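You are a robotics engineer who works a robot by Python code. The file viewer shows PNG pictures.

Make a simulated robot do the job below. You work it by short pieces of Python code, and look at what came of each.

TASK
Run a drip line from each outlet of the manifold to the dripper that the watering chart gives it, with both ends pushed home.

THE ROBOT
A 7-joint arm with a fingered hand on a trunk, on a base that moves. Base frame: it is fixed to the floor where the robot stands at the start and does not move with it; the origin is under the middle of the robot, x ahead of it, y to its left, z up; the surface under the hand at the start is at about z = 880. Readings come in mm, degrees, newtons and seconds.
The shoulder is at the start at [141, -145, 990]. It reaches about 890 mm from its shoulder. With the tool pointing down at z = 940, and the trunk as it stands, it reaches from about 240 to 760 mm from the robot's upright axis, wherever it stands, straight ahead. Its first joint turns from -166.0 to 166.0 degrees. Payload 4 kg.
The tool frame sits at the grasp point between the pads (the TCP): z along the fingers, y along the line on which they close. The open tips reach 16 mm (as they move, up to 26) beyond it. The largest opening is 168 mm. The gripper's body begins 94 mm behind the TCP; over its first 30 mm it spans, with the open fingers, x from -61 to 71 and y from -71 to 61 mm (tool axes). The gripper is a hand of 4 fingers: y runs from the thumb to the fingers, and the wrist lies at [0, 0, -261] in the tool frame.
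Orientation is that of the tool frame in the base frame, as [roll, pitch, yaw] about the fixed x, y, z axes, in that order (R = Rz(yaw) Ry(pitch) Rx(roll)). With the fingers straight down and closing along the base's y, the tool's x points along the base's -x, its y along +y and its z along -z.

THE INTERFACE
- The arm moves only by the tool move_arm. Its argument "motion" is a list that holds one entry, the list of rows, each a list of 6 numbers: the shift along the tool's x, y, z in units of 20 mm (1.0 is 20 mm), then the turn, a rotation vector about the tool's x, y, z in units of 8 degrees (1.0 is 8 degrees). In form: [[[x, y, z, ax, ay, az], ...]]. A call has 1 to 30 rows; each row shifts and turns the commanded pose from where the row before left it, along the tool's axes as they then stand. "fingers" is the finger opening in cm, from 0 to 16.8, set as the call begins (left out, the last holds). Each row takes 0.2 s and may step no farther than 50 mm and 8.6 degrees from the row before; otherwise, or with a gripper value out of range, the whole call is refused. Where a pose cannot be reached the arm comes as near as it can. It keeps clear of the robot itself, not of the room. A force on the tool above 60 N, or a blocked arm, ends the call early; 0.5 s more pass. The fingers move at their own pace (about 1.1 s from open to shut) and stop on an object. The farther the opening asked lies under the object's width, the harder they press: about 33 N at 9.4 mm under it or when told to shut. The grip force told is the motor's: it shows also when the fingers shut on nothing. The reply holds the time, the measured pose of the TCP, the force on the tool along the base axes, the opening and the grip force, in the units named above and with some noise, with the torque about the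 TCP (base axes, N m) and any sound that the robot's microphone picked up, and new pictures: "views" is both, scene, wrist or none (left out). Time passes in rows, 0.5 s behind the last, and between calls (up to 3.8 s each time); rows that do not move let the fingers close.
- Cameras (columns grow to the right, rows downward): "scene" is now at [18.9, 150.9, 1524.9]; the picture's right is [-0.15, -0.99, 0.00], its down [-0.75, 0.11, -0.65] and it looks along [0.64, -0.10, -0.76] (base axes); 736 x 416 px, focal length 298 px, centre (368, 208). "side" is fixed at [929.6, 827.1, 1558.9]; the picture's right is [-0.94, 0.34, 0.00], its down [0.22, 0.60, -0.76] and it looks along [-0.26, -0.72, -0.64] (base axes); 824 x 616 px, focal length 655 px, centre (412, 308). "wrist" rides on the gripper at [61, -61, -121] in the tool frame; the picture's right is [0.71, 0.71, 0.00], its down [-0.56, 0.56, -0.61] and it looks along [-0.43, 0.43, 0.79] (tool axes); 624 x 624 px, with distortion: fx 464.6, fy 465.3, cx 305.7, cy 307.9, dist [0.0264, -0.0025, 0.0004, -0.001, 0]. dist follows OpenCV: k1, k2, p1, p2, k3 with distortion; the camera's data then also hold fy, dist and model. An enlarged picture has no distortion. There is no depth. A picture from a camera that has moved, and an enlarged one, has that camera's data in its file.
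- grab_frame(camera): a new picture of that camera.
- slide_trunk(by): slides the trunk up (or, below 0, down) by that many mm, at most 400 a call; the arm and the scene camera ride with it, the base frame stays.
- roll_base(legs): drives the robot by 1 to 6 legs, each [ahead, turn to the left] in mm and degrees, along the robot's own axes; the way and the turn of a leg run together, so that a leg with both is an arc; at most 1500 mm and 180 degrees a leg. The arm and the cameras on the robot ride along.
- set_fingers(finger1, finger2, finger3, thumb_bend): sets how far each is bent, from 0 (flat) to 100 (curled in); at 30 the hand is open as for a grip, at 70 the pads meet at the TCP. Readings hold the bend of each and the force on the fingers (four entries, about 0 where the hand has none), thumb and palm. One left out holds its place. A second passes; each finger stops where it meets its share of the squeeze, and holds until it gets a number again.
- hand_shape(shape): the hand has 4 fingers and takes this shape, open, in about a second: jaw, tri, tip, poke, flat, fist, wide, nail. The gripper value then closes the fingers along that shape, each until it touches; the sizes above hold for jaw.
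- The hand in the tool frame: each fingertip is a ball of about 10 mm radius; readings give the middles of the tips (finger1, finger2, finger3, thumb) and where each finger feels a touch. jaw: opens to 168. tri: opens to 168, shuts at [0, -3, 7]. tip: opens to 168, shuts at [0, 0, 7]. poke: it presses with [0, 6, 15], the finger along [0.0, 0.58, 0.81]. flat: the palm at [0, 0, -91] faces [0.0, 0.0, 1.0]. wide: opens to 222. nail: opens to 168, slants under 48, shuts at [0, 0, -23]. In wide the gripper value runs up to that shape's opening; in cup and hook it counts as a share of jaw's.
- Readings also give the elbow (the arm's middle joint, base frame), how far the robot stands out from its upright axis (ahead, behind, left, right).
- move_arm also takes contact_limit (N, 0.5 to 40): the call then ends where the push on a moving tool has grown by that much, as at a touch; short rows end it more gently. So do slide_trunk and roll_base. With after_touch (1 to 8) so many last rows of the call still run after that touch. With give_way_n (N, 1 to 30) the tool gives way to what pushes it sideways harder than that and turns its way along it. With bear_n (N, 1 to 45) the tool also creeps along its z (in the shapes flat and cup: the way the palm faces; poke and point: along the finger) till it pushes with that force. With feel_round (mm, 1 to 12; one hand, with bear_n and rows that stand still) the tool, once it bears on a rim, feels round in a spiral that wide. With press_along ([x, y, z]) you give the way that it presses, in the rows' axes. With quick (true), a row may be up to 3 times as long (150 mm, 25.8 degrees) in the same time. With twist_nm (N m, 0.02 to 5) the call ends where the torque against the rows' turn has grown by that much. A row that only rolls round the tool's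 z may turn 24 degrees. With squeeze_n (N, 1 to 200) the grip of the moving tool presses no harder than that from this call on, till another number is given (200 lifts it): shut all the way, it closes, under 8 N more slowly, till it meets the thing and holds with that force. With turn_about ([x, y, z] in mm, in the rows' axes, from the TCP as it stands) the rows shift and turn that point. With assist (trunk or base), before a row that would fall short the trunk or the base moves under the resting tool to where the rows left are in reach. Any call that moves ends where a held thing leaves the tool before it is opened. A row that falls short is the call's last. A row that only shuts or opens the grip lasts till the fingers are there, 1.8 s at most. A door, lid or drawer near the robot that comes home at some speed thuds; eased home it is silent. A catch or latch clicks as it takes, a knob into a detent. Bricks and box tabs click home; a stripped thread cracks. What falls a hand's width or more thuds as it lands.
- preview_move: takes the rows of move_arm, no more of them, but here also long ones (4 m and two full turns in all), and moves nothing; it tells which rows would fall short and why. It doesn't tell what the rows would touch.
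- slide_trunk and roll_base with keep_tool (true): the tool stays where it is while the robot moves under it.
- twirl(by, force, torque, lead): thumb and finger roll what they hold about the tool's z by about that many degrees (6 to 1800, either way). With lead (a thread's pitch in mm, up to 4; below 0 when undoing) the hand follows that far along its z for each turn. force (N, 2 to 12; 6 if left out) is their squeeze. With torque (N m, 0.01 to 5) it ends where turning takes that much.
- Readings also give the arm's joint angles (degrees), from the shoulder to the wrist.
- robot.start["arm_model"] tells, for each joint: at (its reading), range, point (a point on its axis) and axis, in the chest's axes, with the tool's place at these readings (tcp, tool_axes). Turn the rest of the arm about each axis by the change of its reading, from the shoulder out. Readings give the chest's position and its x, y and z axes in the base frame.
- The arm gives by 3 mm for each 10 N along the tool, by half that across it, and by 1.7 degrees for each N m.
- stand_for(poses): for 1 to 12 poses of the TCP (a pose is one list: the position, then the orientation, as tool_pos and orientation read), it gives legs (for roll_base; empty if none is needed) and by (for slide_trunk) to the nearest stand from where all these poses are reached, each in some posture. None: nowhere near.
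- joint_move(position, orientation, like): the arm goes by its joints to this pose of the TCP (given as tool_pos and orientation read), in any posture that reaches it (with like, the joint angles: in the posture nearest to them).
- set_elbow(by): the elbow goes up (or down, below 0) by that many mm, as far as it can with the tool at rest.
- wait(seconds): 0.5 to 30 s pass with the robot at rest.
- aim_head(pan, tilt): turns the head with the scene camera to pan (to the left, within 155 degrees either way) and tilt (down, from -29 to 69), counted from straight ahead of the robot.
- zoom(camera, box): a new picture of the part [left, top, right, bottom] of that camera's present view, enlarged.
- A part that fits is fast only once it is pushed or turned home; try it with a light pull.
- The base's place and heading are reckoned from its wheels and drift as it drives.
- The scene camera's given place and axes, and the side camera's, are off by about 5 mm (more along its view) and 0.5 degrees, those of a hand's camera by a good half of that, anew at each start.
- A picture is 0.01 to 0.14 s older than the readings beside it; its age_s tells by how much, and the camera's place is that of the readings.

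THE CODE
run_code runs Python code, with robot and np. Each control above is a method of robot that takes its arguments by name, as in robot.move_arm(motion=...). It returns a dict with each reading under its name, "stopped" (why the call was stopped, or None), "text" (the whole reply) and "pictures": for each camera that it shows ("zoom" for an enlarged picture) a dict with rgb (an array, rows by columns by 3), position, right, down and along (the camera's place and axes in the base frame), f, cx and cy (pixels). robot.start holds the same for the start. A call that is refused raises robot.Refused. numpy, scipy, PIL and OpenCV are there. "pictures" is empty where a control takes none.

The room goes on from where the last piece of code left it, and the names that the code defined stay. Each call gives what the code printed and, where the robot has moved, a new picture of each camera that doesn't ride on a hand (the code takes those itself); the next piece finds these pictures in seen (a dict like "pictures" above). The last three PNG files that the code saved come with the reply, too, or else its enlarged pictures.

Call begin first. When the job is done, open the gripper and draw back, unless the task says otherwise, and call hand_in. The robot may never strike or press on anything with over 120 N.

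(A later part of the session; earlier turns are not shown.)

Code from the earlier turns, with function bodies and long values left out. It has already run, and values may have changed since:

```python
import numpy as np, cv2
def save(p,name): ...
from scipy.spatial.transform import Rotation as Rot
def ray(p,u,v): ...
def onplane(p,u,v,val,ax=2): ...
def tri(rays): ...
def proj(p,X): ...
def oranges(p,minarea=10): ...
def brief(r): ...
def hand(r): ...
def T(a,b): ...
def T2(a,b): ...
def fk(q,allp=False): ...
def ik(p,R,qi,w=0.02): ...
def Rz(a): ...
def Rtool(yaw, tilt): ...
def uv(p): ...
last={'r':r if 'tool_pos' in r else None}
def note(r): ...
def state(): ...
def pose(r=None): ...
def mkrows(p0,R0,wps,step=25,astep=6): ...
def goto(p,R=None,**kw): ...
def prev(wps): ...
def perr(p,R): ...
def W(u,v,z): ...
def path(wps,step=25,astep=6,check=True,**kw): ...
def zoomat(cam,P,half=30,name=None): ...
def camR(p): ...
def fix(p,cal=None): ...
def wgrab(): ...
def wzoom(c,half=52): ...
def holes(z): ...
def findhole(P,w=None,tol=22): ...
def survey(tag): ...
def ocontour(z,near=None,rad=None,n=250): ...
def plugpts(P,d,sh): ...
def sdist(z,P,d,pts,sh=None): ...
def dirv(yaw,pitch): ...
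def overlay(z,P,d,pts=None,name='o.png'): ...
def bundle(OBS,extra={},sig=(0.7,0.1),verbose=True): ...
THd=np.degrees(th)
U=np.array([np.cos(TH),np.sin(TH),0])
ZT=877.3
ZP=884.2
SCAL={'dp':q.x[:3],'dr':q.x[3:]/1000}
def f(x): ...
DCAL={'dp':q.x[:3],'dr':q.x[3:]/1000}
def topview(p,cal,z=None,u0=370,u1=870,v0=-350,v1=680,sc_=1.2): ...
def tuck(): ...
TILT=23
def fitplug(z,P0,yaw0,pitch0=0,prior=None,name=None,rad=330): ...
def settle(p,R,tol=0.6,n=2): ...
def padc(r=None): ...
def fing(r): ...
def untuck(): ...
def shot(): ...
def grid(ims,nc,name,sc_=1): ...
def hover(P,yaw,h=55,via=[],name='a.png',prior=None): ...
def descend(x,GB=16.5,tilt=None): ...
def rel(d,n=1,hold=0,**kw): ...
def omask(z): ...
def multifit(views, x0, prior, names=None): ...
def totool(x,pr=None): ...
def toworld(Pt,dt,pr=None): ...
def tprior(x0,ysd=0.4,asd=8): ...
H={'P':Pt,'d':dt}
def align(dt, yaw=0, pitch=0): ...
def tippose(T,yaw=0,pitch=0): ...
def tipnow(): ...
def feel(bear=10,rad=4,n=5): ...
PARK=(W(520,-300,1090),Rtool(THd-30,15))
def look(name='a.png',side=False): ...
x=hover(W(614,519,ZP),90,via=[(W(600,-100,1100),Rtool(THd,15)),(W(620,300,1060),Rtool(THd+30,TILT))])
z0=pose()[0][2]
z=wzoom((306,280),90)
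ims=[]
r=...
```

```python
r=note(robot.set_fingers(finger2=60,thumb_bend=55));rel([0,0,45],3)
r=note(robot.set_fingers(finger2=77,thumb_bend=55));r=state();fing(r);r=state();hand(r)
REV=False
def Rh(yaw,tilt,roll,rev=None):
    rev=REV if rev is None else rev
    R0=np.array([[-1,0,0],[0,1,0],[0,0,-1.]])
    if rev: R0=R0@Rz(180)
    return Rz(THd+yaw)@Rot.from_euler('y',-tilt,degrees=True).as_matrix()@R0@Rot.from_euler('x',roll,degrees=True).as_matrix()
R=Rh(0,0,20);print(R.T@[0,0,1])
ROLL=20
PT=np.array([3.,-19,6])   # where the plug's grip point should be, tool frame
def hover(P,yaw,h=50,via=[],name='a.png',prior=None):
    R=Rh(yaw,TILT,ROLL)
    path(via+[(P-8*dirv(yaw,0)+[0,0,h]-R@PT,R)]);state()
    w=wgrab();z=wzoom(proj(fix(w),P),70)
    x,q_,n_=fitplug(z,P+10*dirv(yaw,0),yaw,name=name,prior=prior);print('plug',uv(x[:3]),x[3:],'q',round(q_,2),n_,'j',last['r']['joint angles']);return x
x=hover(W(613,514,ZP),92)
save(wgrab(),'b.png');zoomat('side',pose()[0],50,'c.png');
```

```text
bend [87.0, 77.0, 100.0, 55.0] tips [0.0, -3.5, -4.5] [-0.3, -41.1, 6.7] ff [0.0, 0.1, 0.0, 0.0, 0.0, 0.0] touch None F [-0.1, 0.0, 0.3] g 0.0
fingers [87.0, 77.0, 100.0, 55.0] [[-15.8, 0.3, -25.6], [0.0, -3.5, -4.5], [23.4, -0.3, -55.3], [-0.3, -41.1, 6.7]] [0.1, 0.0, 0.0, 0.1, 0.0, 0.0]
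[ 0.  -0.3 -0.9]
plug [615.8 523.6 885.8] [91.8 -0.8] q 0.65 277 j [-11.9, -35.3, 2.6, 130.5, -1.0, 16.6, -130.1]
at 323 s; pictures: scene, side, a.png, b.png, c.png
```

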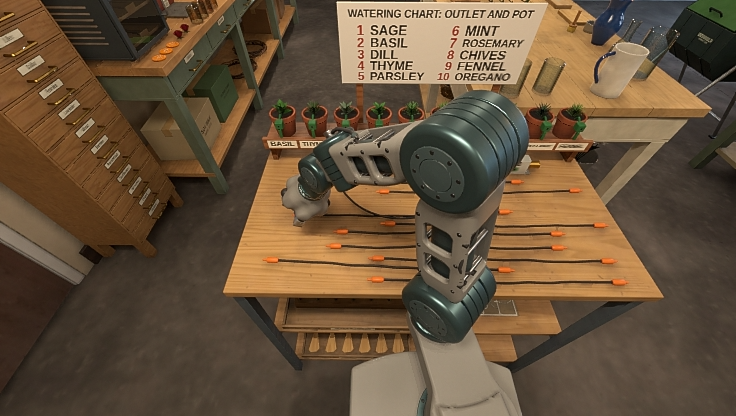

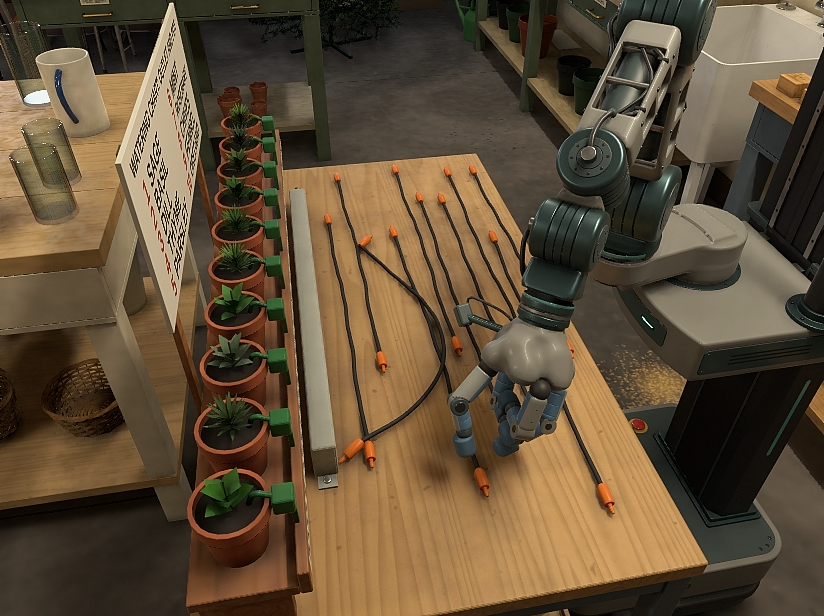

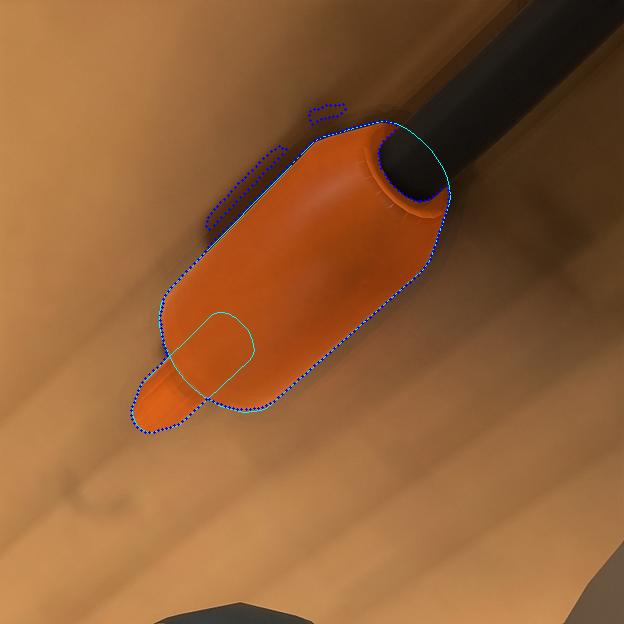

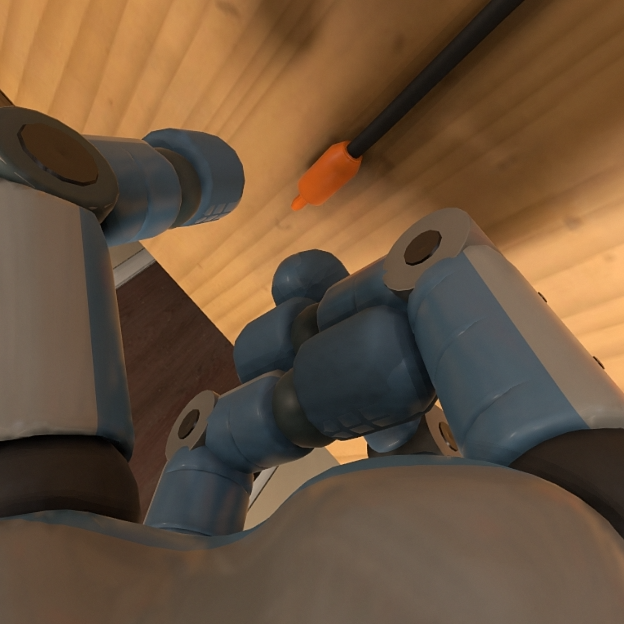

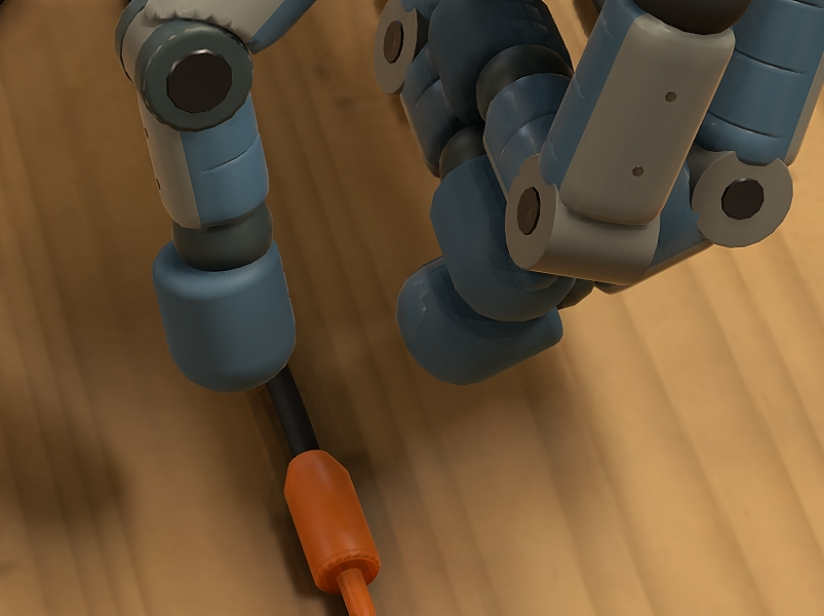

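```python
def gripref():
    f2=np.array(last['r']['fingertips'][1]);f2[0]=0
    return f2+17*np.array([0,-np.cos(np.radians(ROLL)),np.sin(np.radians(ROLL))])
def descend(x,GB=16.5):
    Rg=Rh(x[3],TILT,ROLL);G=x[:3]-GB*dirv(x[3],x[4])
    tgt=G-Rg@gripref()
    goto(tgt+[0,0,22],Rg);state();settle(tgt+[0,0,22],Rg,tol=1.2,n=1)
    r=rel([0,0,-24],16,contact_limit=2.5);print('err',perr(tgt,Rg));fing(r);return r
descend(x)
ims=[zoomat('side',pose()[0],35)['rgb']]
r=rel([0,0,1.0],1,hold=1);fing(r)
r=note(robot.set_fingers(thumb_bend=70));fing(r)
for i in range(3): r=state();fing(r)
ims.append(zoomat('side',pose()[0],35)['rgb'])
z=wzoom((290,260),90);save(z,'c.png')
grid(ims,2,'b.png',0.8)
```

```text
STOP stopped in row 14: the force on the tool changed by as much as was asked; the commanded po
err (array([-1.2,  0.2,  5.4]), array([ 0.1, -0. , -0.2]))
bend [87.0, 77.0, 100.0, 55.0] tips [0.0, -4.7, -3.8] [-0.3, -41.1, 6.7] ff [0.0, 2.1, 0.1, 0.0, 0.1, 0.0] touch [None, [5.2, -5.5, 5.5], None, None] F [-0.4, 0.1, 1.3] g 0.7
bend [87.0, 77.0, 100.0, 55.0] tips [0.3, -2.0, -4.1] [-0.3, -41.1, 6.7] ff [0.0, 0.0, 0.0, 0.0, 0.2, 0.0] touch None F [0.2, 0.1, 0.3] g 0.0
bend [87.0, 74.0, 100.0, 70.0] tips [-0.1, 2.8, -0.3] [-0.4, -18.2, 11.1] ff [0.1, 16.4, 0.0, 0.0, 23.5, 0.1] touch [None, [0.0, -0.6, 9.1], None, [0.7, -13.4, 11.8]] F [4.6, -3.7, 17.7] g 21.0
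bend [87.0, 74.0, 100.0, 70.0] tips [0.7, 4.1, -0.3] [0.1, -16.4, 11.0] ff [0.1, 22.1, 0.1, 0.0, 29.8, 0.1] touch [None, [-0.1, 0.9, 7.6], None, [0.8, -11.5, 11.3]] F [6.7, -2.3, 16.1] g 26.0
bend [87.0, 73.0, 100.0, 70.0] tips [0.7, 4.1, -0.3] [0.1, -16.7, 9.5] ff [0.0, 22.8, 0.1, 0.0, 30.6, 0.0] touch [None, [0.6, 0.8, 8.4], None, [0.8, -11.2, 10.9]] F [7.2, -3.0, 16.4] g 26.7
bend [87.0, 73.0, 100.0, 70.0] tips [0.7, 4.1, -0.3] [0.1, -16.7, 9.5] ff [0.0, 22.9, 0.1, 0.0, 30.5, 0.0] touch [None, [-0.1, 0.9, 8.9], None, [1.0, -11.4, 10.4]] F [6.7, -2.0, 15.5] g 26.7
at 332 s; pictures: scene, side, c.png, b.png
```

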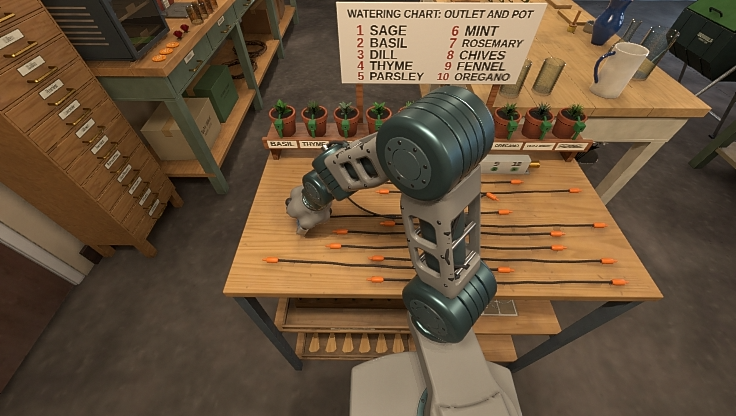

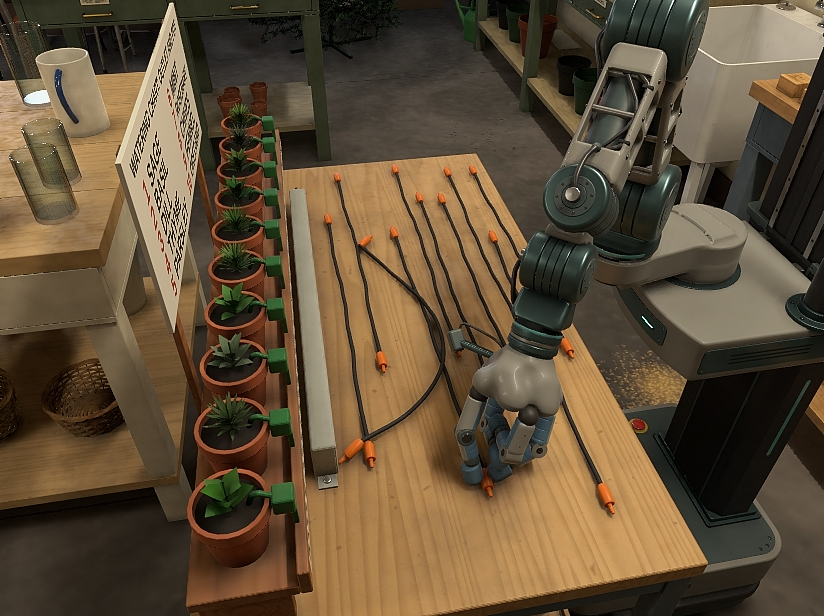

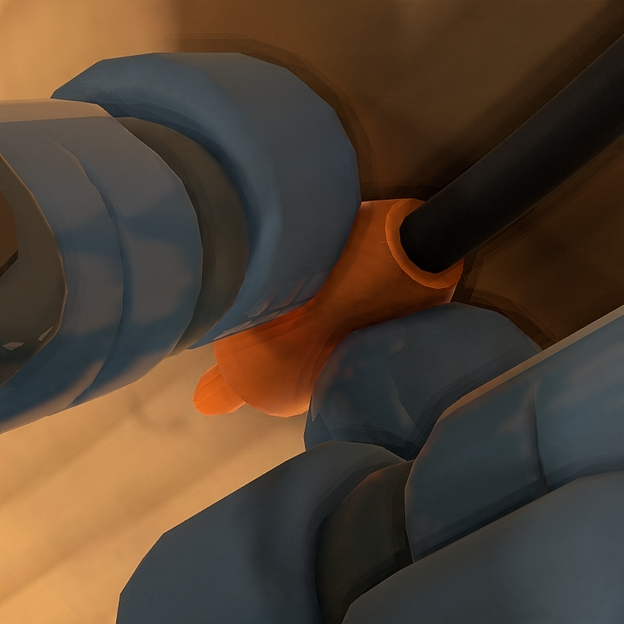

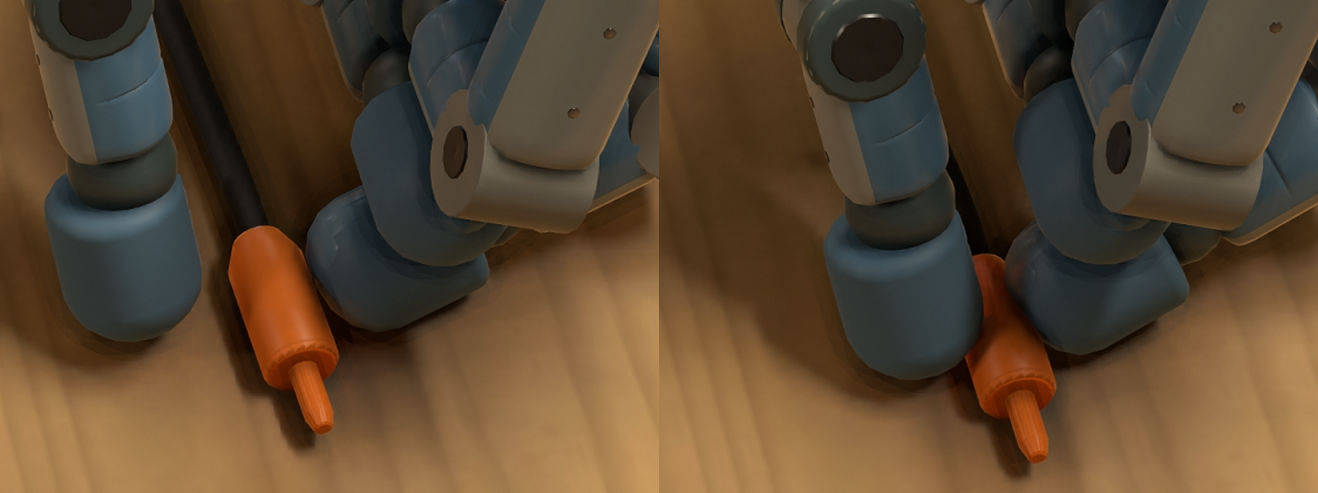

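```python
ims=[]
for i in range(3):
    r=rel([0,0,6],3);fing(r)
for i in range(3): r=note(robot.wait(seconds=1));fing(r)
ims.append(zoomat('side',pose()[0],35)['rgb'])
z=wzoom((290,260),70);ims.append(z['rgb'])
grid(ims,2,'b.png',0.8)
```

```text
bend [87.0, 73.0, 100.0, 70.0] tips [-0.1, 5.4, 0.4] [0.1, -14.8, 10.3] ff [0.0, 21.8, 0.0, 0.0, 22.6, 0.0] touch [None, [0.4, 2.4, 6.6], None, [0.6, -8.7, 9.9]] F [3.3, -2.1, 5.6] g 22.3
bend [87.0, 71.0, 100.0, 72.0] tips [-0.2, 9.4, 3.2] [-0.2, -4.4, 5.1] ff [0.0, 16.7, 0.1, 0.1, 19.4, 0.0] touch [None, [2.7, 7.2, 11.5], None, [1.3, -4.1, 12.9]] F [0.3, 1.0, 5.8] g 17.8
STOP stopped in row 3: the held thing left the tool; the commanded pose is now the measured one
bend [87.0, 77.0, 100.0, 70.0] tips [-0.3, -3.3, -4.3] [-0.4, -13.1, 9.5] ff [0.1, 0.0, 0.0, 0.0, 0.0, 0.0] touch None F [0.6, -0.1, 0.3] g 0.0
bend [87.0, 77.0, 100.0, 70.0] tips [-0.3, -3.3, -4.3] [-0.4, -13.1, 9.5] ff [0.0, 0.1, 0.0, 0.1, 0.0, 0.0] touch None F [-0.4, 0.5, 0.5] g 0.1
bend [87.0, 77.0, 100.0, 70.0] tips [-0.3, -3.3, -4.3] [-0.4, -13.1, 9.5] ff [0.0, 0.0, 0.1, 0.1, 0.1, 0.1] touch None F [-0.2, 0.3, -0.2] g 0.1
bend [87.0, 77.0, 100.0, 70.0] tips [-0.3, -3.3, -4.3] [-0.4, -13.1, 9.5] ff [0.1, 0.2, 0.1, 0.1, 0.1, 0.0] touch None F [0.2, -0.1, 0.2] g 0.1
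at 338 s; pictures: scene, side, b.png
```

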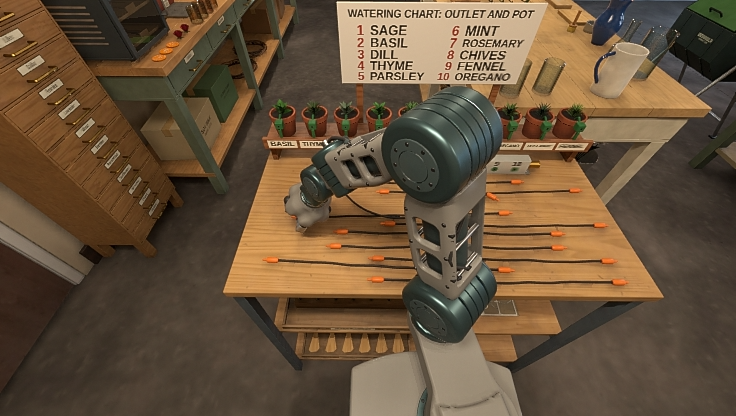

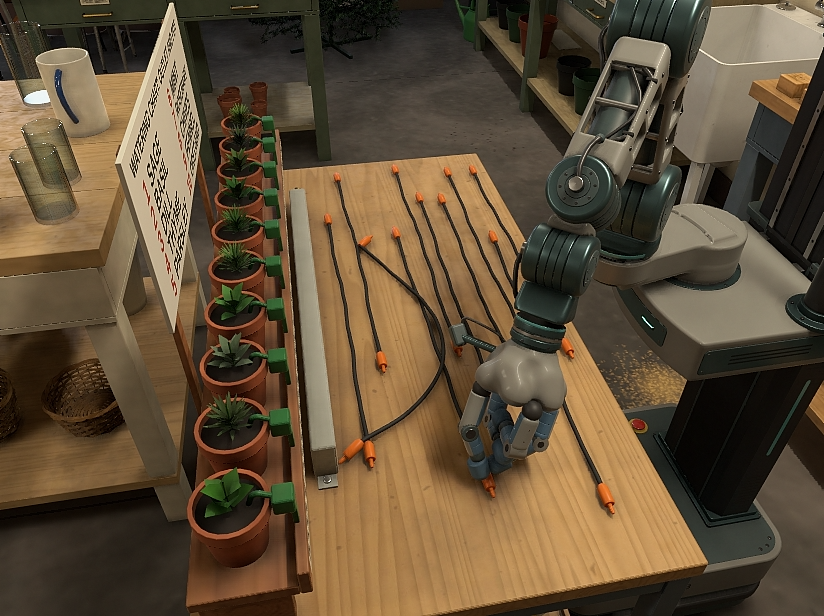

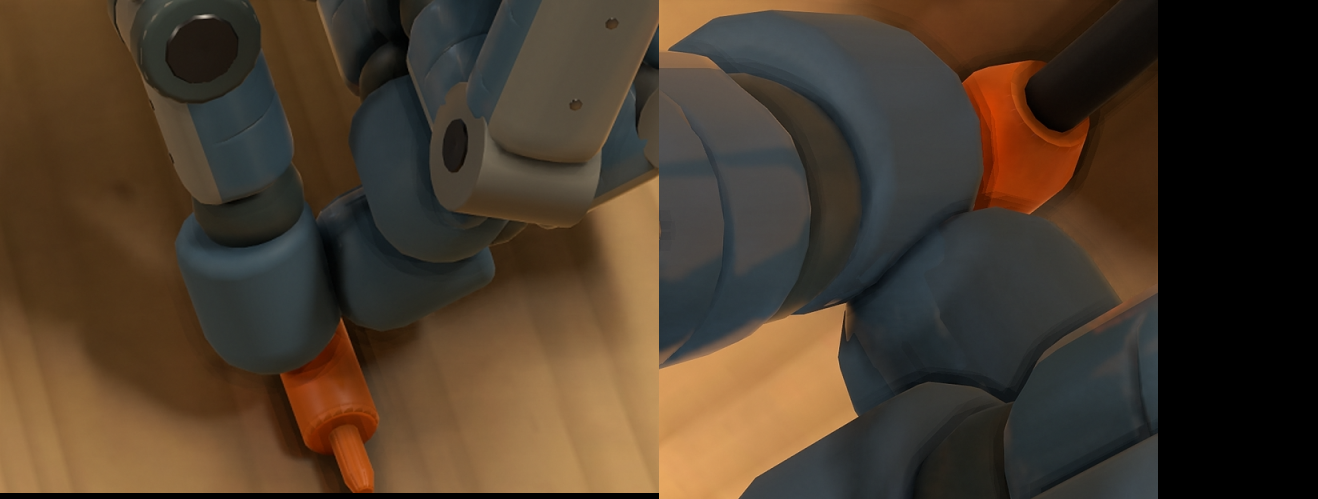

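```python
r=note(robot.set_fingers(thumb_bend=55));rel([0,0,35],3,squeeze_n=10)
r=note(robot.set_fingers(finger2=77,thumb_bend=55));r=state();fing(r)
x=hover(W(612,514,ZP),92)
descend(x);z0=pose()[0][2]
r=rel([0,0,0.7],1,hold=1);fing(r)
ims=[]
for b in (58,61,64,68):
    r=note(robot.set_fingers(thumb_bend=b));print(b);fing(r);r=state();fing(r);ims.append(zoomat('side',pose()[0],30)['rgb'])
r=state();fing(r);print(pose()[0][2]-z0)
grid(ims,2,'b.png',0.7)
```

```text
bend [87.0, 77.0, 100.0, 55.0] tips [0.4, -3.4, -3.8] [0.2, -40.9, 7.7] ff [0.0, 0.1, 0.1, 0.1, 0.0, 0.1] touch None F [0.6, 0.3, 0.6] g 0.1
plug [609.  526.7 886.1] [92.1 -0.7] q 0.68 259 j [-11.8, -35.6, 3.2, 129.9, -0.8, 17.1, -130.0]
STOP stopped in row 14: the force on the tool changed by as much as was asked; the commanded po
err (array([-0.5,  1.5,  4.3]), array([ 0.1, -0. ,  0.2]))
bend [88.0, 77.0, 100.0, 55.0] tips [0.1, -4.5, -3.9] [0.2, -40.9, 7.7] ff [0.1, 1.7, 0.1, 0.1, 0.1, 0.1] touch [None, [5.5, -6.1, 6.2], None, None] F [-0.2, -1.1, 0.8] g 1.0
bend [88.0, 77.0, 100.0, 55.0] tips [-0.2, -2.4, -5.1] [0.2, -40.9, 7.7] ff [0.0, 0.4, 0.0, 0.1, 0.0, 0.0] touch [None, [3.4, -3.0, -0.4], None, None] F [-0.4, -0.3, 0.5] g 0.1
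58
bend [88.0, 77.0, 100.0, 57.0] tips [-0.5, -2.7, -4.5] [0.2, -36.5, 7.2] ff [0.0, 0.5, 0.1, 0.1, 0.0, 0.1] touch [None, [3.7, -4.3, 2.6], None, None] F [-0.3, 0.4, 1.1] g 0.5
bend [88.0, 77.0, 100.0, 57.0] tips [-0.2, -3.8, -4.5] [0.2, -36.5, 7.2] ff [0.0, 1.3, 0.1, 0.0, 0.1, 0.0] touch [None, [4.2, -6.5, 4.5], None, None] F [-0.6, 0.2, 0.8] g 0.7
61
bend [87.0, 76.0, 100.0, 61.0] tips [0.1, -2.5, -2.4] [-0.3, -27.8, 7.3] ff [0.1, 3.4, 0.0, 0.0, 6.6, 0.0] touch [None, [1.6, -8.2, 1.7], None, [2.7, -24.6, 12.7]] F [0.8, -0.1, 4.8] g 4.7
bend [88.0, 77.0, 100.0, 60.0] tips [0.2, -4.6, -4.5] [-0.5, -29.4, 6.0] ff [0.0, 3.7, 0.0, 0.0, 4.4, 0.1] touch [None, [1.0, -8.9, 0.3], None, [1.9, -23.8, 8.7]] F [0.5, -0.3, 2.7] g 4.2
64
bend [87.0, 76.0, 100.0, 64.0] tips [0.7, -3.3, -3.0] [0.2, -25.8, 9.0] ff [0.0, 3.8, 0.0, 0.1, 11.9, 0.1] touch [None, [0.0, -8.5, 3.9], None, [4.5, -24.5, 15.7]] F [1.5, -2.1, 7.7] g 8.0
bend [88.0, 77.0, 100.0, 64.0] tips [0.5, -3.7, -4.0] [0.2, -27.5, 9.5] ff [0.1, 4.3, 0.0, 0.1, 10.3, 0.1] touch [None, [0.0, -7.0, 3.8], None, [3.8, -23.5, 15.2]] F [0.3, -2.0, 7.5] g 7.5
68
bend [88.0, 77.0, 100.0, 64.0] tips [0.5, -3.7, -4.0] [-1.0, -26.0, 9.1] ff [0.1, 4.9, 0.0, 0.0, 9.9, 0.1] touch [None, [0.4, -8.3, 3.7], None, [3.2, -23.8, 14.2]] F [-0.4, -1.2, 7.8] g 7.0
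bend [88.0, 77.0, 100.0, 64.0] tips [0.5, -3.7, -4.0] [-1.0, -26.0, 9.1] ff [0.1, 4.8, 0.1, 0.1, 9.9, 0.1] touch [None, [0.8, -6.6, 3.7], None, [3.7, -24.6, 14.7]] F [-0.2, -2.2, 8.7] g 7.3
bend [88.0, 77.0, 100.0, 64.0] tips [0.0, -3.0, -4.1] [-1.0, -26.0, 9.1] ff [0.0, 4.8, 0.1, 0.1, 8.5, 0.1] touch [None, [2.3, -6.4, 3.9], None, [3.5, -23.0, 14.3]] F [0.4, -1.4, 8.2] g 6.3
3.7999999999999545
at 355 s; pictures: scene, side, a.png, b.png
```

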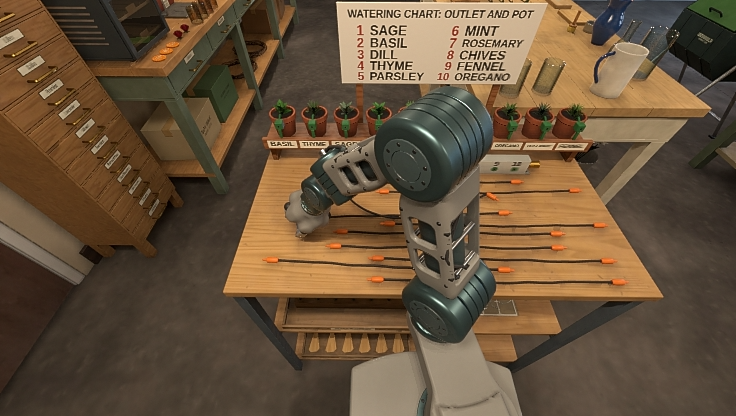

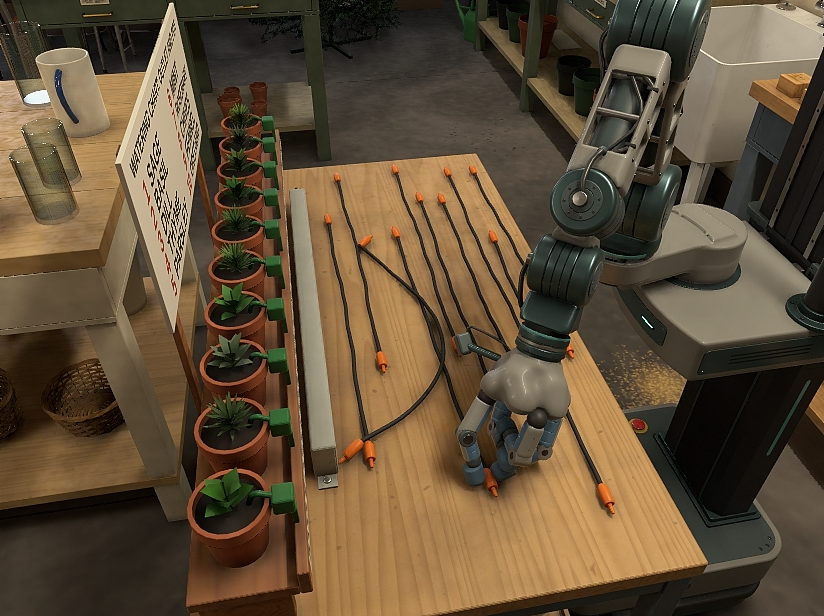

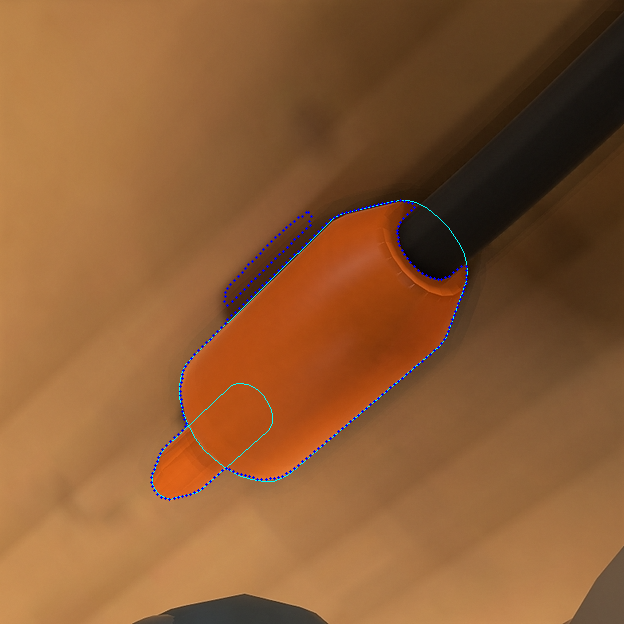

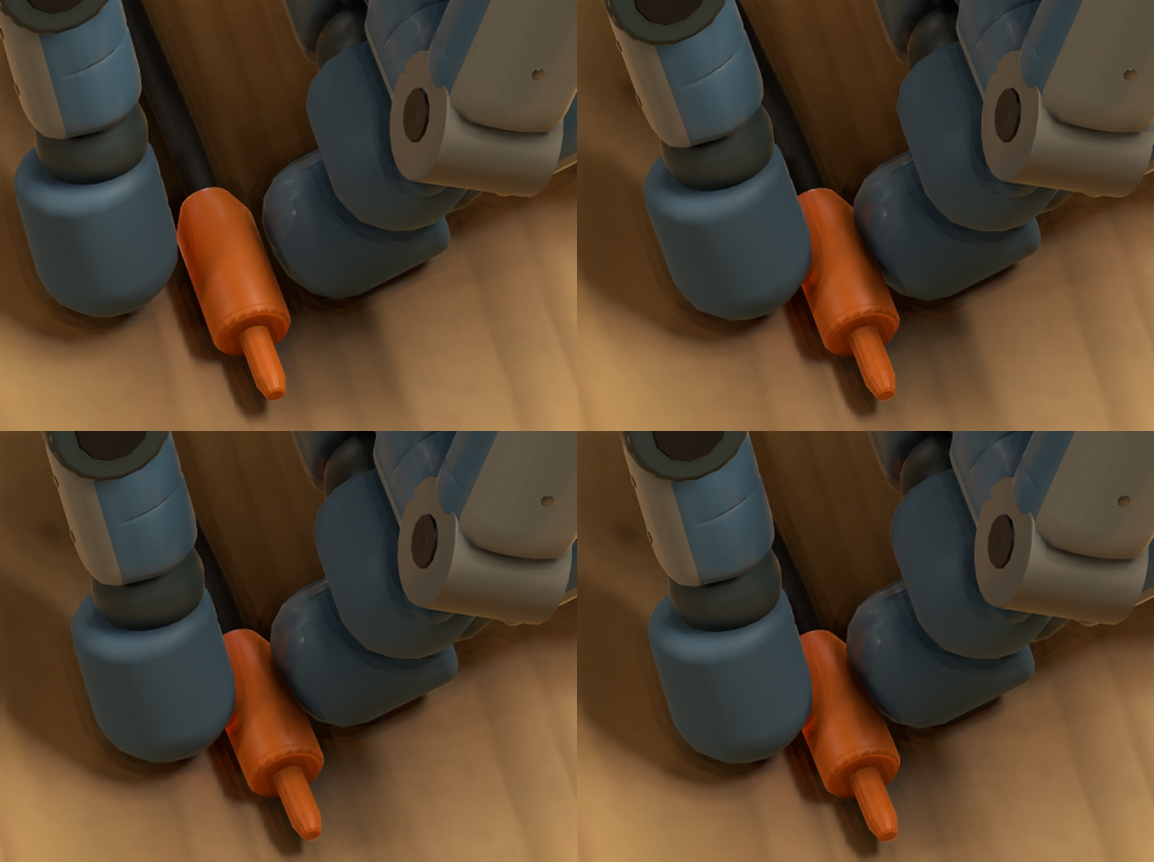

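```python
ims=[]
for i in range(5):
    r=rel([0,0,2.5],2);fing(r)
for i in range(3): r=note(robot.wait(seconds=1));fing(r)
ims.append(zoomat('side',pose()[0],35)['rgb'])
z=wzoom((290,260),70);ims.append(z['rgb'])
grid(ims,2,'b.png',0.8)
```

```text
bend [88.0, 77.0, 100.0, 64.0] tips [0.0, -3.0, -4.1] [-1.0, -26.0, 9.1] ff [0.0, 3.9, 0.0, 0.1, 5.5, 0.0] touch [None, [0.7, -7.5, 3.6], None, [2.3, -19.0, 9.7]] F [0.1, -1.7, 3.8] g 4.3
bend [87.0, 76.0, 100.0, 64.0] tips [-0.1, -2.3, -3.3] [0.1, -24.9, 7.8] ff [0.0, 3.9, 0.1, 0.0, 3.7, 0.0] touch [None, [0.8, -6.1, 5.1], None, [1.1, -17.5, 8.9]] F [0.1, -0.2, -0.2] g 3.6
bend [87.0, 76.0, 100.0, 64.0] tips [-0.1, -2.3, -3.3] [0.1, -24.9, 7.8] ff [0.0, 3.8, 0.0, 0.0, 3.6, 0.1] touch [None, [0.6, -4.1, 6.2], None, [0.9, -17.7, 8.2]] F [-0.3, -0.6, -0.7] g 3.9
bend [87.0, 76.0, 100.0, 64.0] tips [-0.1, -2.3, -3.3] [0.1, -24.9, 7.8] ff [0.0, 3.7, 0.0, 0.0, 3.4, 0.0] touch [None, [0.9, -5.3, 6.5], None, [0.9, -16.1, 8.8]] F [0.5, 0.3, -0.7] g 3.9
bend [87.0, 76.0, 100.0, 65.0] tips [-0.1, -1.4, -2.5] [-0.1, -22.6, 7.4] ff [0.0, 4.4, 0.0, 0.0, 4.0, 0.0] touch [None, [2.5, -4.2, 7.3], None, [1.4, -16.1, 9.3]] F [-0.7, -0.3, 0.5] g 4.6
bend [87.0, 76.0, 100.0, 65.0] tips [-0.1, -1.1, -2.7] [-0.1, -22.6, 7.4] ff [0.0, 4.6, 0.0, 0.1, 4.5, 0.1] touch [None, [1.8, -4.1, 6.9], None, [1.2, -16.4, 9.0]] F [0.2, 0.0, -0.4] g 4.8
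bend [87.0, 76.0, 100.0, 65.0] tips [-0.1, -1.1, -2.7] [-0.1, -22.6, 7.4] ff [0.0, 4.7, 0.0, 0.1, 4.5, 0.0] touch [None, [2.1, -3.5, 7.6], None, [1.5, -15.5, 8.6]] F [-0.5, -0.7, 0.0] g 4.2
bend [87.0, 76.0, 100.0, 65.0] tips [-0.1, -1.1, -2.7] [-0.1, -22.6, 7.4] ff [0.0, 4.7, 0.1, 0.1, 4.5, 0.0] touch [None, [1.8, -4.4, 7.3], None, [1.0, -15.6, 9.3]] F [0.0, -0.4, -0.6] g 5.3
at 362 s; pictures: scene, side, b.png
```

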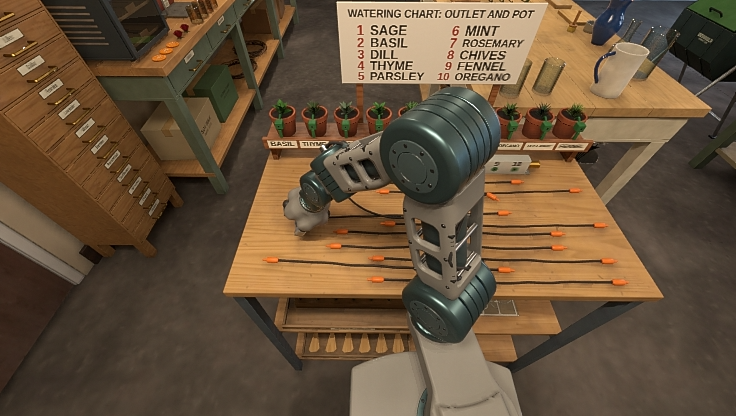

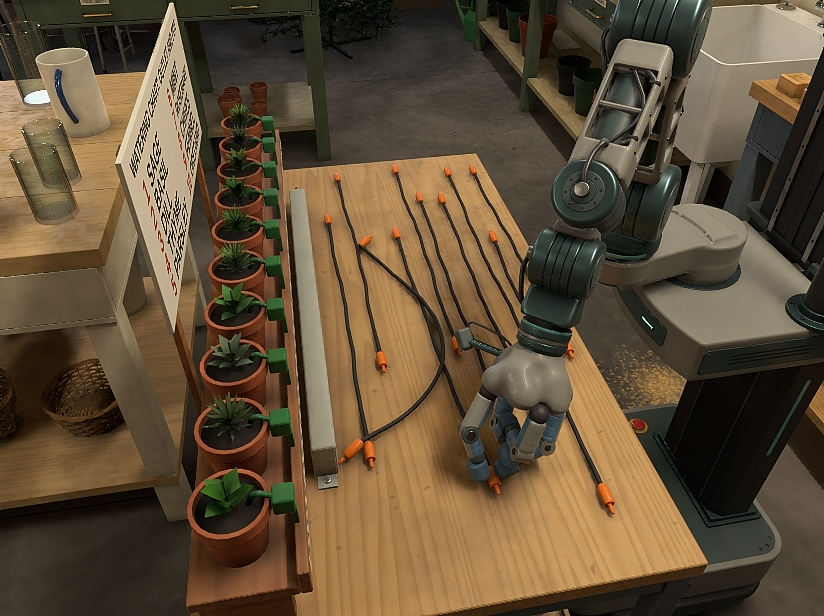

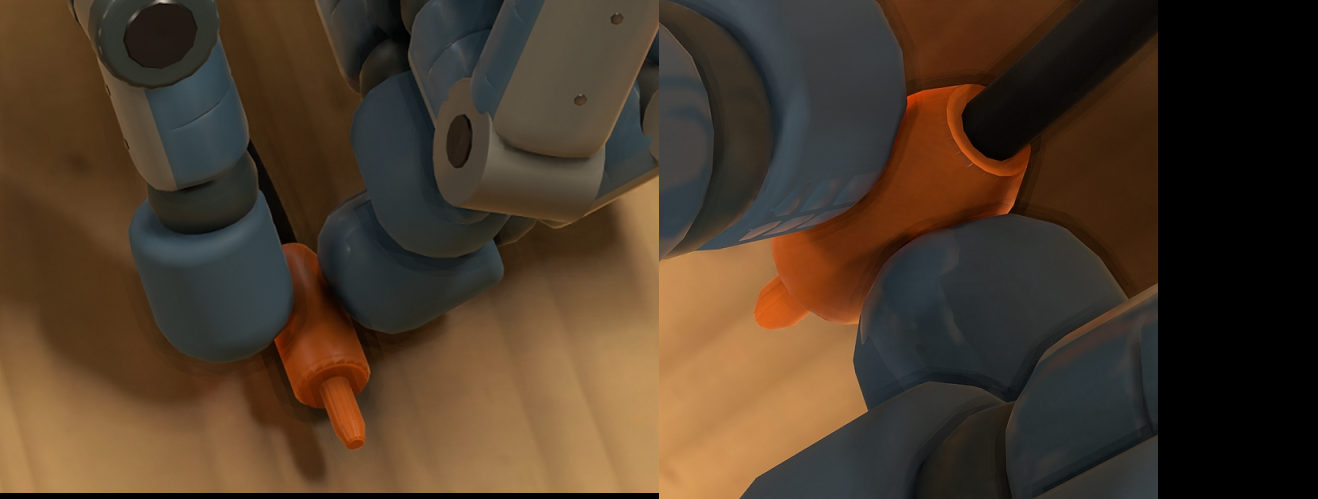

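```python
r=rel([0,0,35],7);fing(r);state()
def touchc(n=3):
    T=[]
    for i in range(n):
        r=state();t=r.get('touch')
        if t and t[1] and t[3]: T.append([t[1],t[3]])
    return np.mean(T,0) if T else None
def inhand(Pt0=None,dt0=None,side=False,name='a.png',n=2,asd=8):
    tc=touchc(n);p,R=pose()
    if tc is None: raise RuntimeError('not held')
    c=tc.mean(0);e=(tc[0]-tc[1]);e/=np.linalg.norm(e)
    if dt0 is None: dt0=H['d']
    if Pt0 is None: Pt0=H['P']
    x0=toworld(Pt0,dt0);pr=pose()
    w=wgrab();zw=fix(wzoom(proj(fix(w),x0[:3]-8*dirv(*x0[3:])),75))
    pw=ocontour(zw,proj(zw,x0[:3]-10*dirv(*x0[3:])),260)
    def prior(x):
        Pt,dt=totool(x,pr);G=Pt+dt*((c-Pt)@dt)
        return [((G-c)@e)/0.5,(x[3]-x0[3])/asd,(x[4]-x0[4])/asd]
    views=[(zw,pw,0.02)]
    if side:
        zs=fix(zoomat('side',x0[:3],25),DCAL);views.append((zs,ocontour(zs,proj(zs,x0[:3]),120),3.0))
    x,sdv,ims=multifit(views,x0,prior);Pt,dt=totool(x,pr)
    G=Pt+dt*((c-Pt)@dt)
    print('inhand tip',np.round(Pt+12*dt,2),'d',np.round(dt,3).tolist(),'world yaw,pitch',x[3:5],'sd',np.round(sdv[:5],2).tolist(),'GB',round((Pt-c)@dt,1),'G-c',G-c,'n',len(pw),'q',round(np.mean(abs(sdist(zw,x[:3],dirv(x[3],x[4]),pw))<0.2),2))
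    if name: grid(ims,2,name)
    return Pt,dt
dt0=Rh(0,TILT,ROLL).T@U
Pt,dt=inhand(np.array([2,-10,10])+16.5*dt0,dt0,side=False)
Pt2,dt2=inhand(Pt,dt,side=True,name='b.png')
```

```text
bend [87.0, 76.0, 100.0, 65.0] tips [-0.1, -1.1, -2.7] [-0.1, -22.6, 7.4] ff [0.1, 4.6, 0.0, 0.1, 4.3, 0.0] touch [None, [1.5, -4.6, 7.2], None, [1.2, -16.3, 8.2]] F [-0.6, 0.6, -0.2] g 4.4
inhand tip [-25.8  -4.6  23.1] d [-0.953, 0.099, 0.285] world yaw,pitch [91.9  5.5] sd [0.06, 0.45, 0.38, 0.12, 0.49] GB 18.3 G-c [2.1 2.4 6.4] n 302 q 0.43
inhand tip [-25.4  -4.8  22.5] d [-0.949, 0.104, 0.298] world yaw,pitch [92.   4.7] sd [0.06, 0.34, 0.3, 0.11, 0.32] GB 17.9 G-c [2.1 2.3 6. ] n 318 q 0.4
at 366 s; pictures: scene, side, a.png, b.png
```

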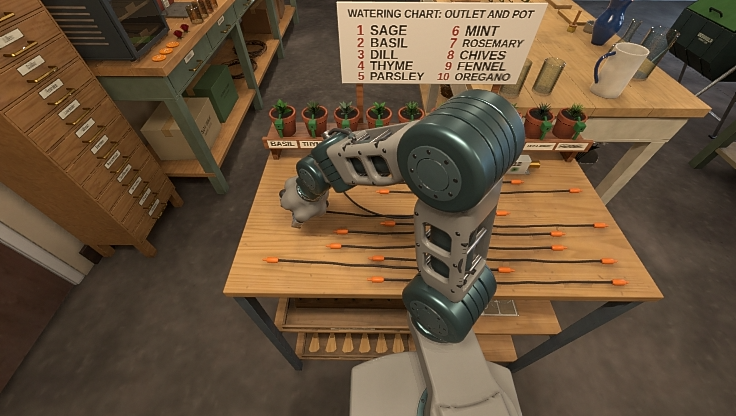

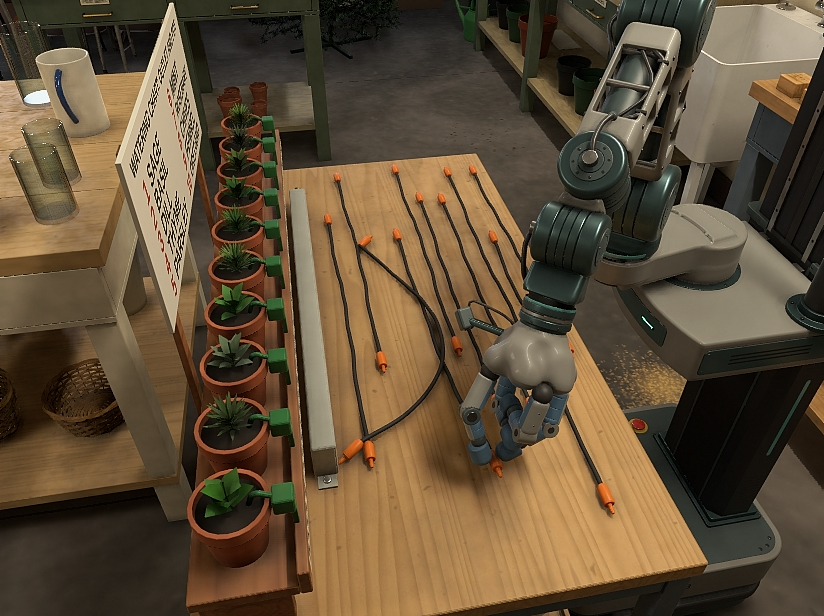

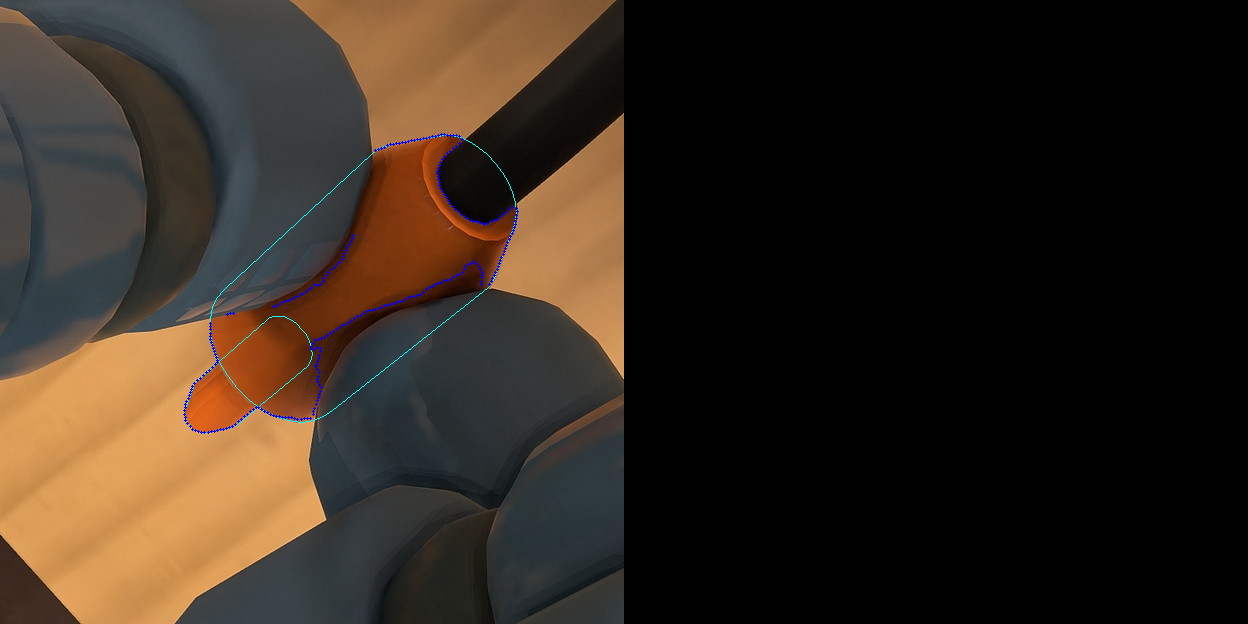

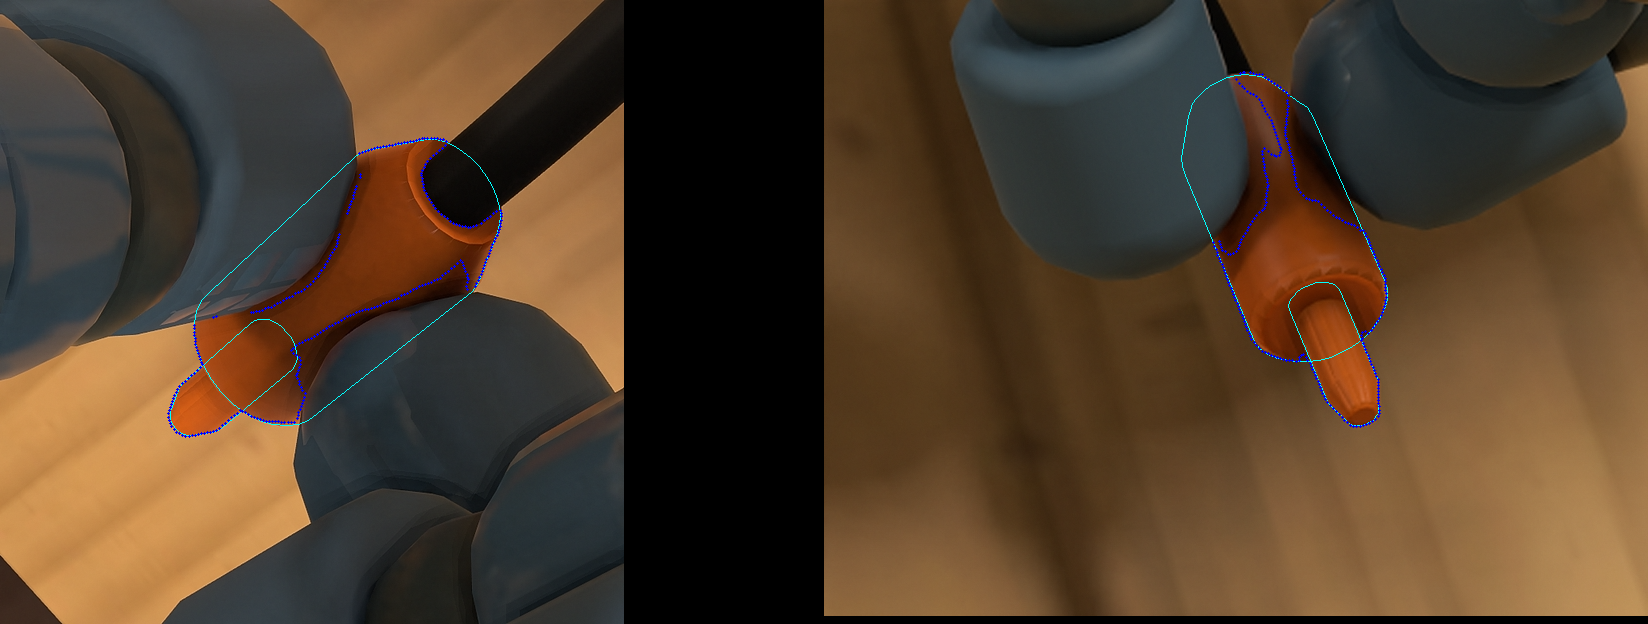

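```python
r=rel([0,0,-46],16,contact_limit=2.5)
r=note(robot.set_fingers(thumb_bend=55));rel([0,0,35],3,squeeze_n=3)
r=note(robot.set_fingers(finger2=77,thumb_bend=55));r=state();fing(r)
ROLL=25
x=hover(W(604,516,ZP),92)
descend(x);z0=pose()[0][2]
r=rel([0,0,0.5],1,hold=1);fing(r)
ims=[]
for b in (59,62,66):
    r=note(robot.set_fingers(thumb_bend=b));print(b);fing(r);r=state();fing(r);ims.append(zoomat('side',pose()[0],30)['rgb'])
print(pose()[0][2]-z0)
for i in range(3):
    r=rel([0,0,2.5],1);fing(r)
ims.append(zoomat('side',pose()[0],30)['rgb'])
grid(ims,2,'b.png',0.7)
```

```text
STOP stopped in row 16: the force on the tool changed by as much as was asked; the commanded po
bend [87.0, 77.0, 100.0, 55.0] tips [0.4, -2.8, -4.2] [-0.4, -41.0, 7.6] ff [0.0, 0.0, 0.0, 0.1, 0.0, 0.0] touch None F [0.0, -0.5, 0.0] g 0.0
plug [606.5 529.7 886.5] [93.5  0. ] q 0.58 265 j [-14.6, -38.9, 0.9, 135.7, 6.6, 10.3, -126.5]
STOP stopped in row 16: the force on the tool changed by as much as was asked; the commanded po
err (array([-1. , -0.7,  4.5]), array([ 0.3, -0. ,  0.3]))
bend [87.0, 77.0, 100.0, 55.0] tips [-0.2, -3.9, -3.6] [-0.4, -41.0, 7.6] ff [0.0, 1.7, 0.0, 0.0, 0.0, 0.0] touch [None, [5.7, -2.6, 3.0], None, None] F [-0.9, -1.5, 1.3] g 1.1
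bend [87.0, 77.0, 100.0, 55.0] tips [-0.2, -3.9, -3.6] [-0.4, -41.0, 7.6] ff [0.0, 1.3, 0.1, 0.0, 0.0, 0.0] touch [None, [4.4, -2.8, 3.6], None, None] F [0.1, -0.6, 1.1] g 0.6
59
bend [87.0, 77.0, 100.0, 59.0] tips [-0.2, -3.9, -3.6] [-0.2, -34.1, 6.6] ff [0.1, 1.2, 0.1, 0.0, 0.1, 0.0] touch [None, [4.4, -2.8, 3.0], None, None] F [-0.7, -0.2, 1.3] g 0.6
bend [87.0, 77.0, 100.0, 59.0] tips [-0.2, -3.9, -3.6] [0.1, -32.6, 7.2] ff [0.0, 1.2, 0.0, 0.0, 0.1, 0.0] touch [None, [4.7, -3.5, 3.0], None, None] F [0.2, -0.2, 0.5] g 0.9
62
bend [87.0, 77.0, 100.0, 62.0] tips [0.4, -3.0, -4.2] [-0.6, -29.5, 7.9] ff [0.1, 2.4, 0.0, 0.0, 2.9, 0.1] touch [None, [2.4, -9.4, 2.1], None, [2.5, -23.0, 8.9]] F [0.9, -1.2, 2.4] g 2.8
bend [87.0, 77.0, 100.0, 61.0] tips [0.5, -5.2, -4.0] [0.1, -28.8, 7.2] ff [0.1, 4.5, 0.0, 0.1, 3.4, 0.1] touch [None, [2.0, -8.1, 3.0], None, [1.3, -21.3, 6.7]] F [0.9, -0.9, 1.6] g 4.2
66
bend [87.0, 77.0, 100.0, 62.0] tips [-0.4, -3.3, -4.6] [0.0, -28.6, 8.3] ff [0.1, 2.9, 0.0, 0.1, 2.9, 0.0] touch [None, [2.1, -7.7, 1.9], None, [1.8, -21.3, 8.0]] F [0.9, -0.4, 2.9] g 2.6
bend [87.0, 77.0, 100.0, 62.0] tips [-0.4, -3.3, -4.6] [0.0, -28.6, 8.3] ff [0.1, 2.9, 0.1, 0.0, 2.9, 0.1] touch [None, [1.1, -8.9, 1.9], None, [2.4, -22.8, 8.1]] F [1.1, -0.3, 2.4] g 3.3
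-1.7999999999999545
bend [87.0, 77.0, 100.0, 62.0] tips [0.3, -3.1, -2.8] [0.0, -28.6, 8.3] ff [0.0, 2.0, 0.0, 0.0, 1.8, 0.1] touch [None, [1.0, -8.6, 1.3], None, [1.2, -20.5, 7.3]] F [0.6, 0.7, 0.2] g 2.1
bend [87.0, 76.0, 100.0, 62.0] tips [0.3, -3.1, -2.8] [0.1, -28.9, 6.6] ff [0.1, 1.7, 0.0, 0.0, 1.5, 0.1] touch [None, [0.8, -9.6, 1.3], None, [0.9, -20.6, 7.5]] F [-0.4, -0.2, 0.6] g 1.4
bend [87.0, 76.0, 100.0, 62.0] tips [0.3, -3.1, -2.8] [0.1, -28.9, 6.6] ff [0.0, 1.7, 0.0, 0.0, 1.5, 0.0] touch [None, [0.6, -9.4, 1.0], None, [0.8, -20.7, 7.5]] F [0.0, 0.7, 0.5] g 1.6
at 387 s; pictures: scene, side, a.png, b.png
```

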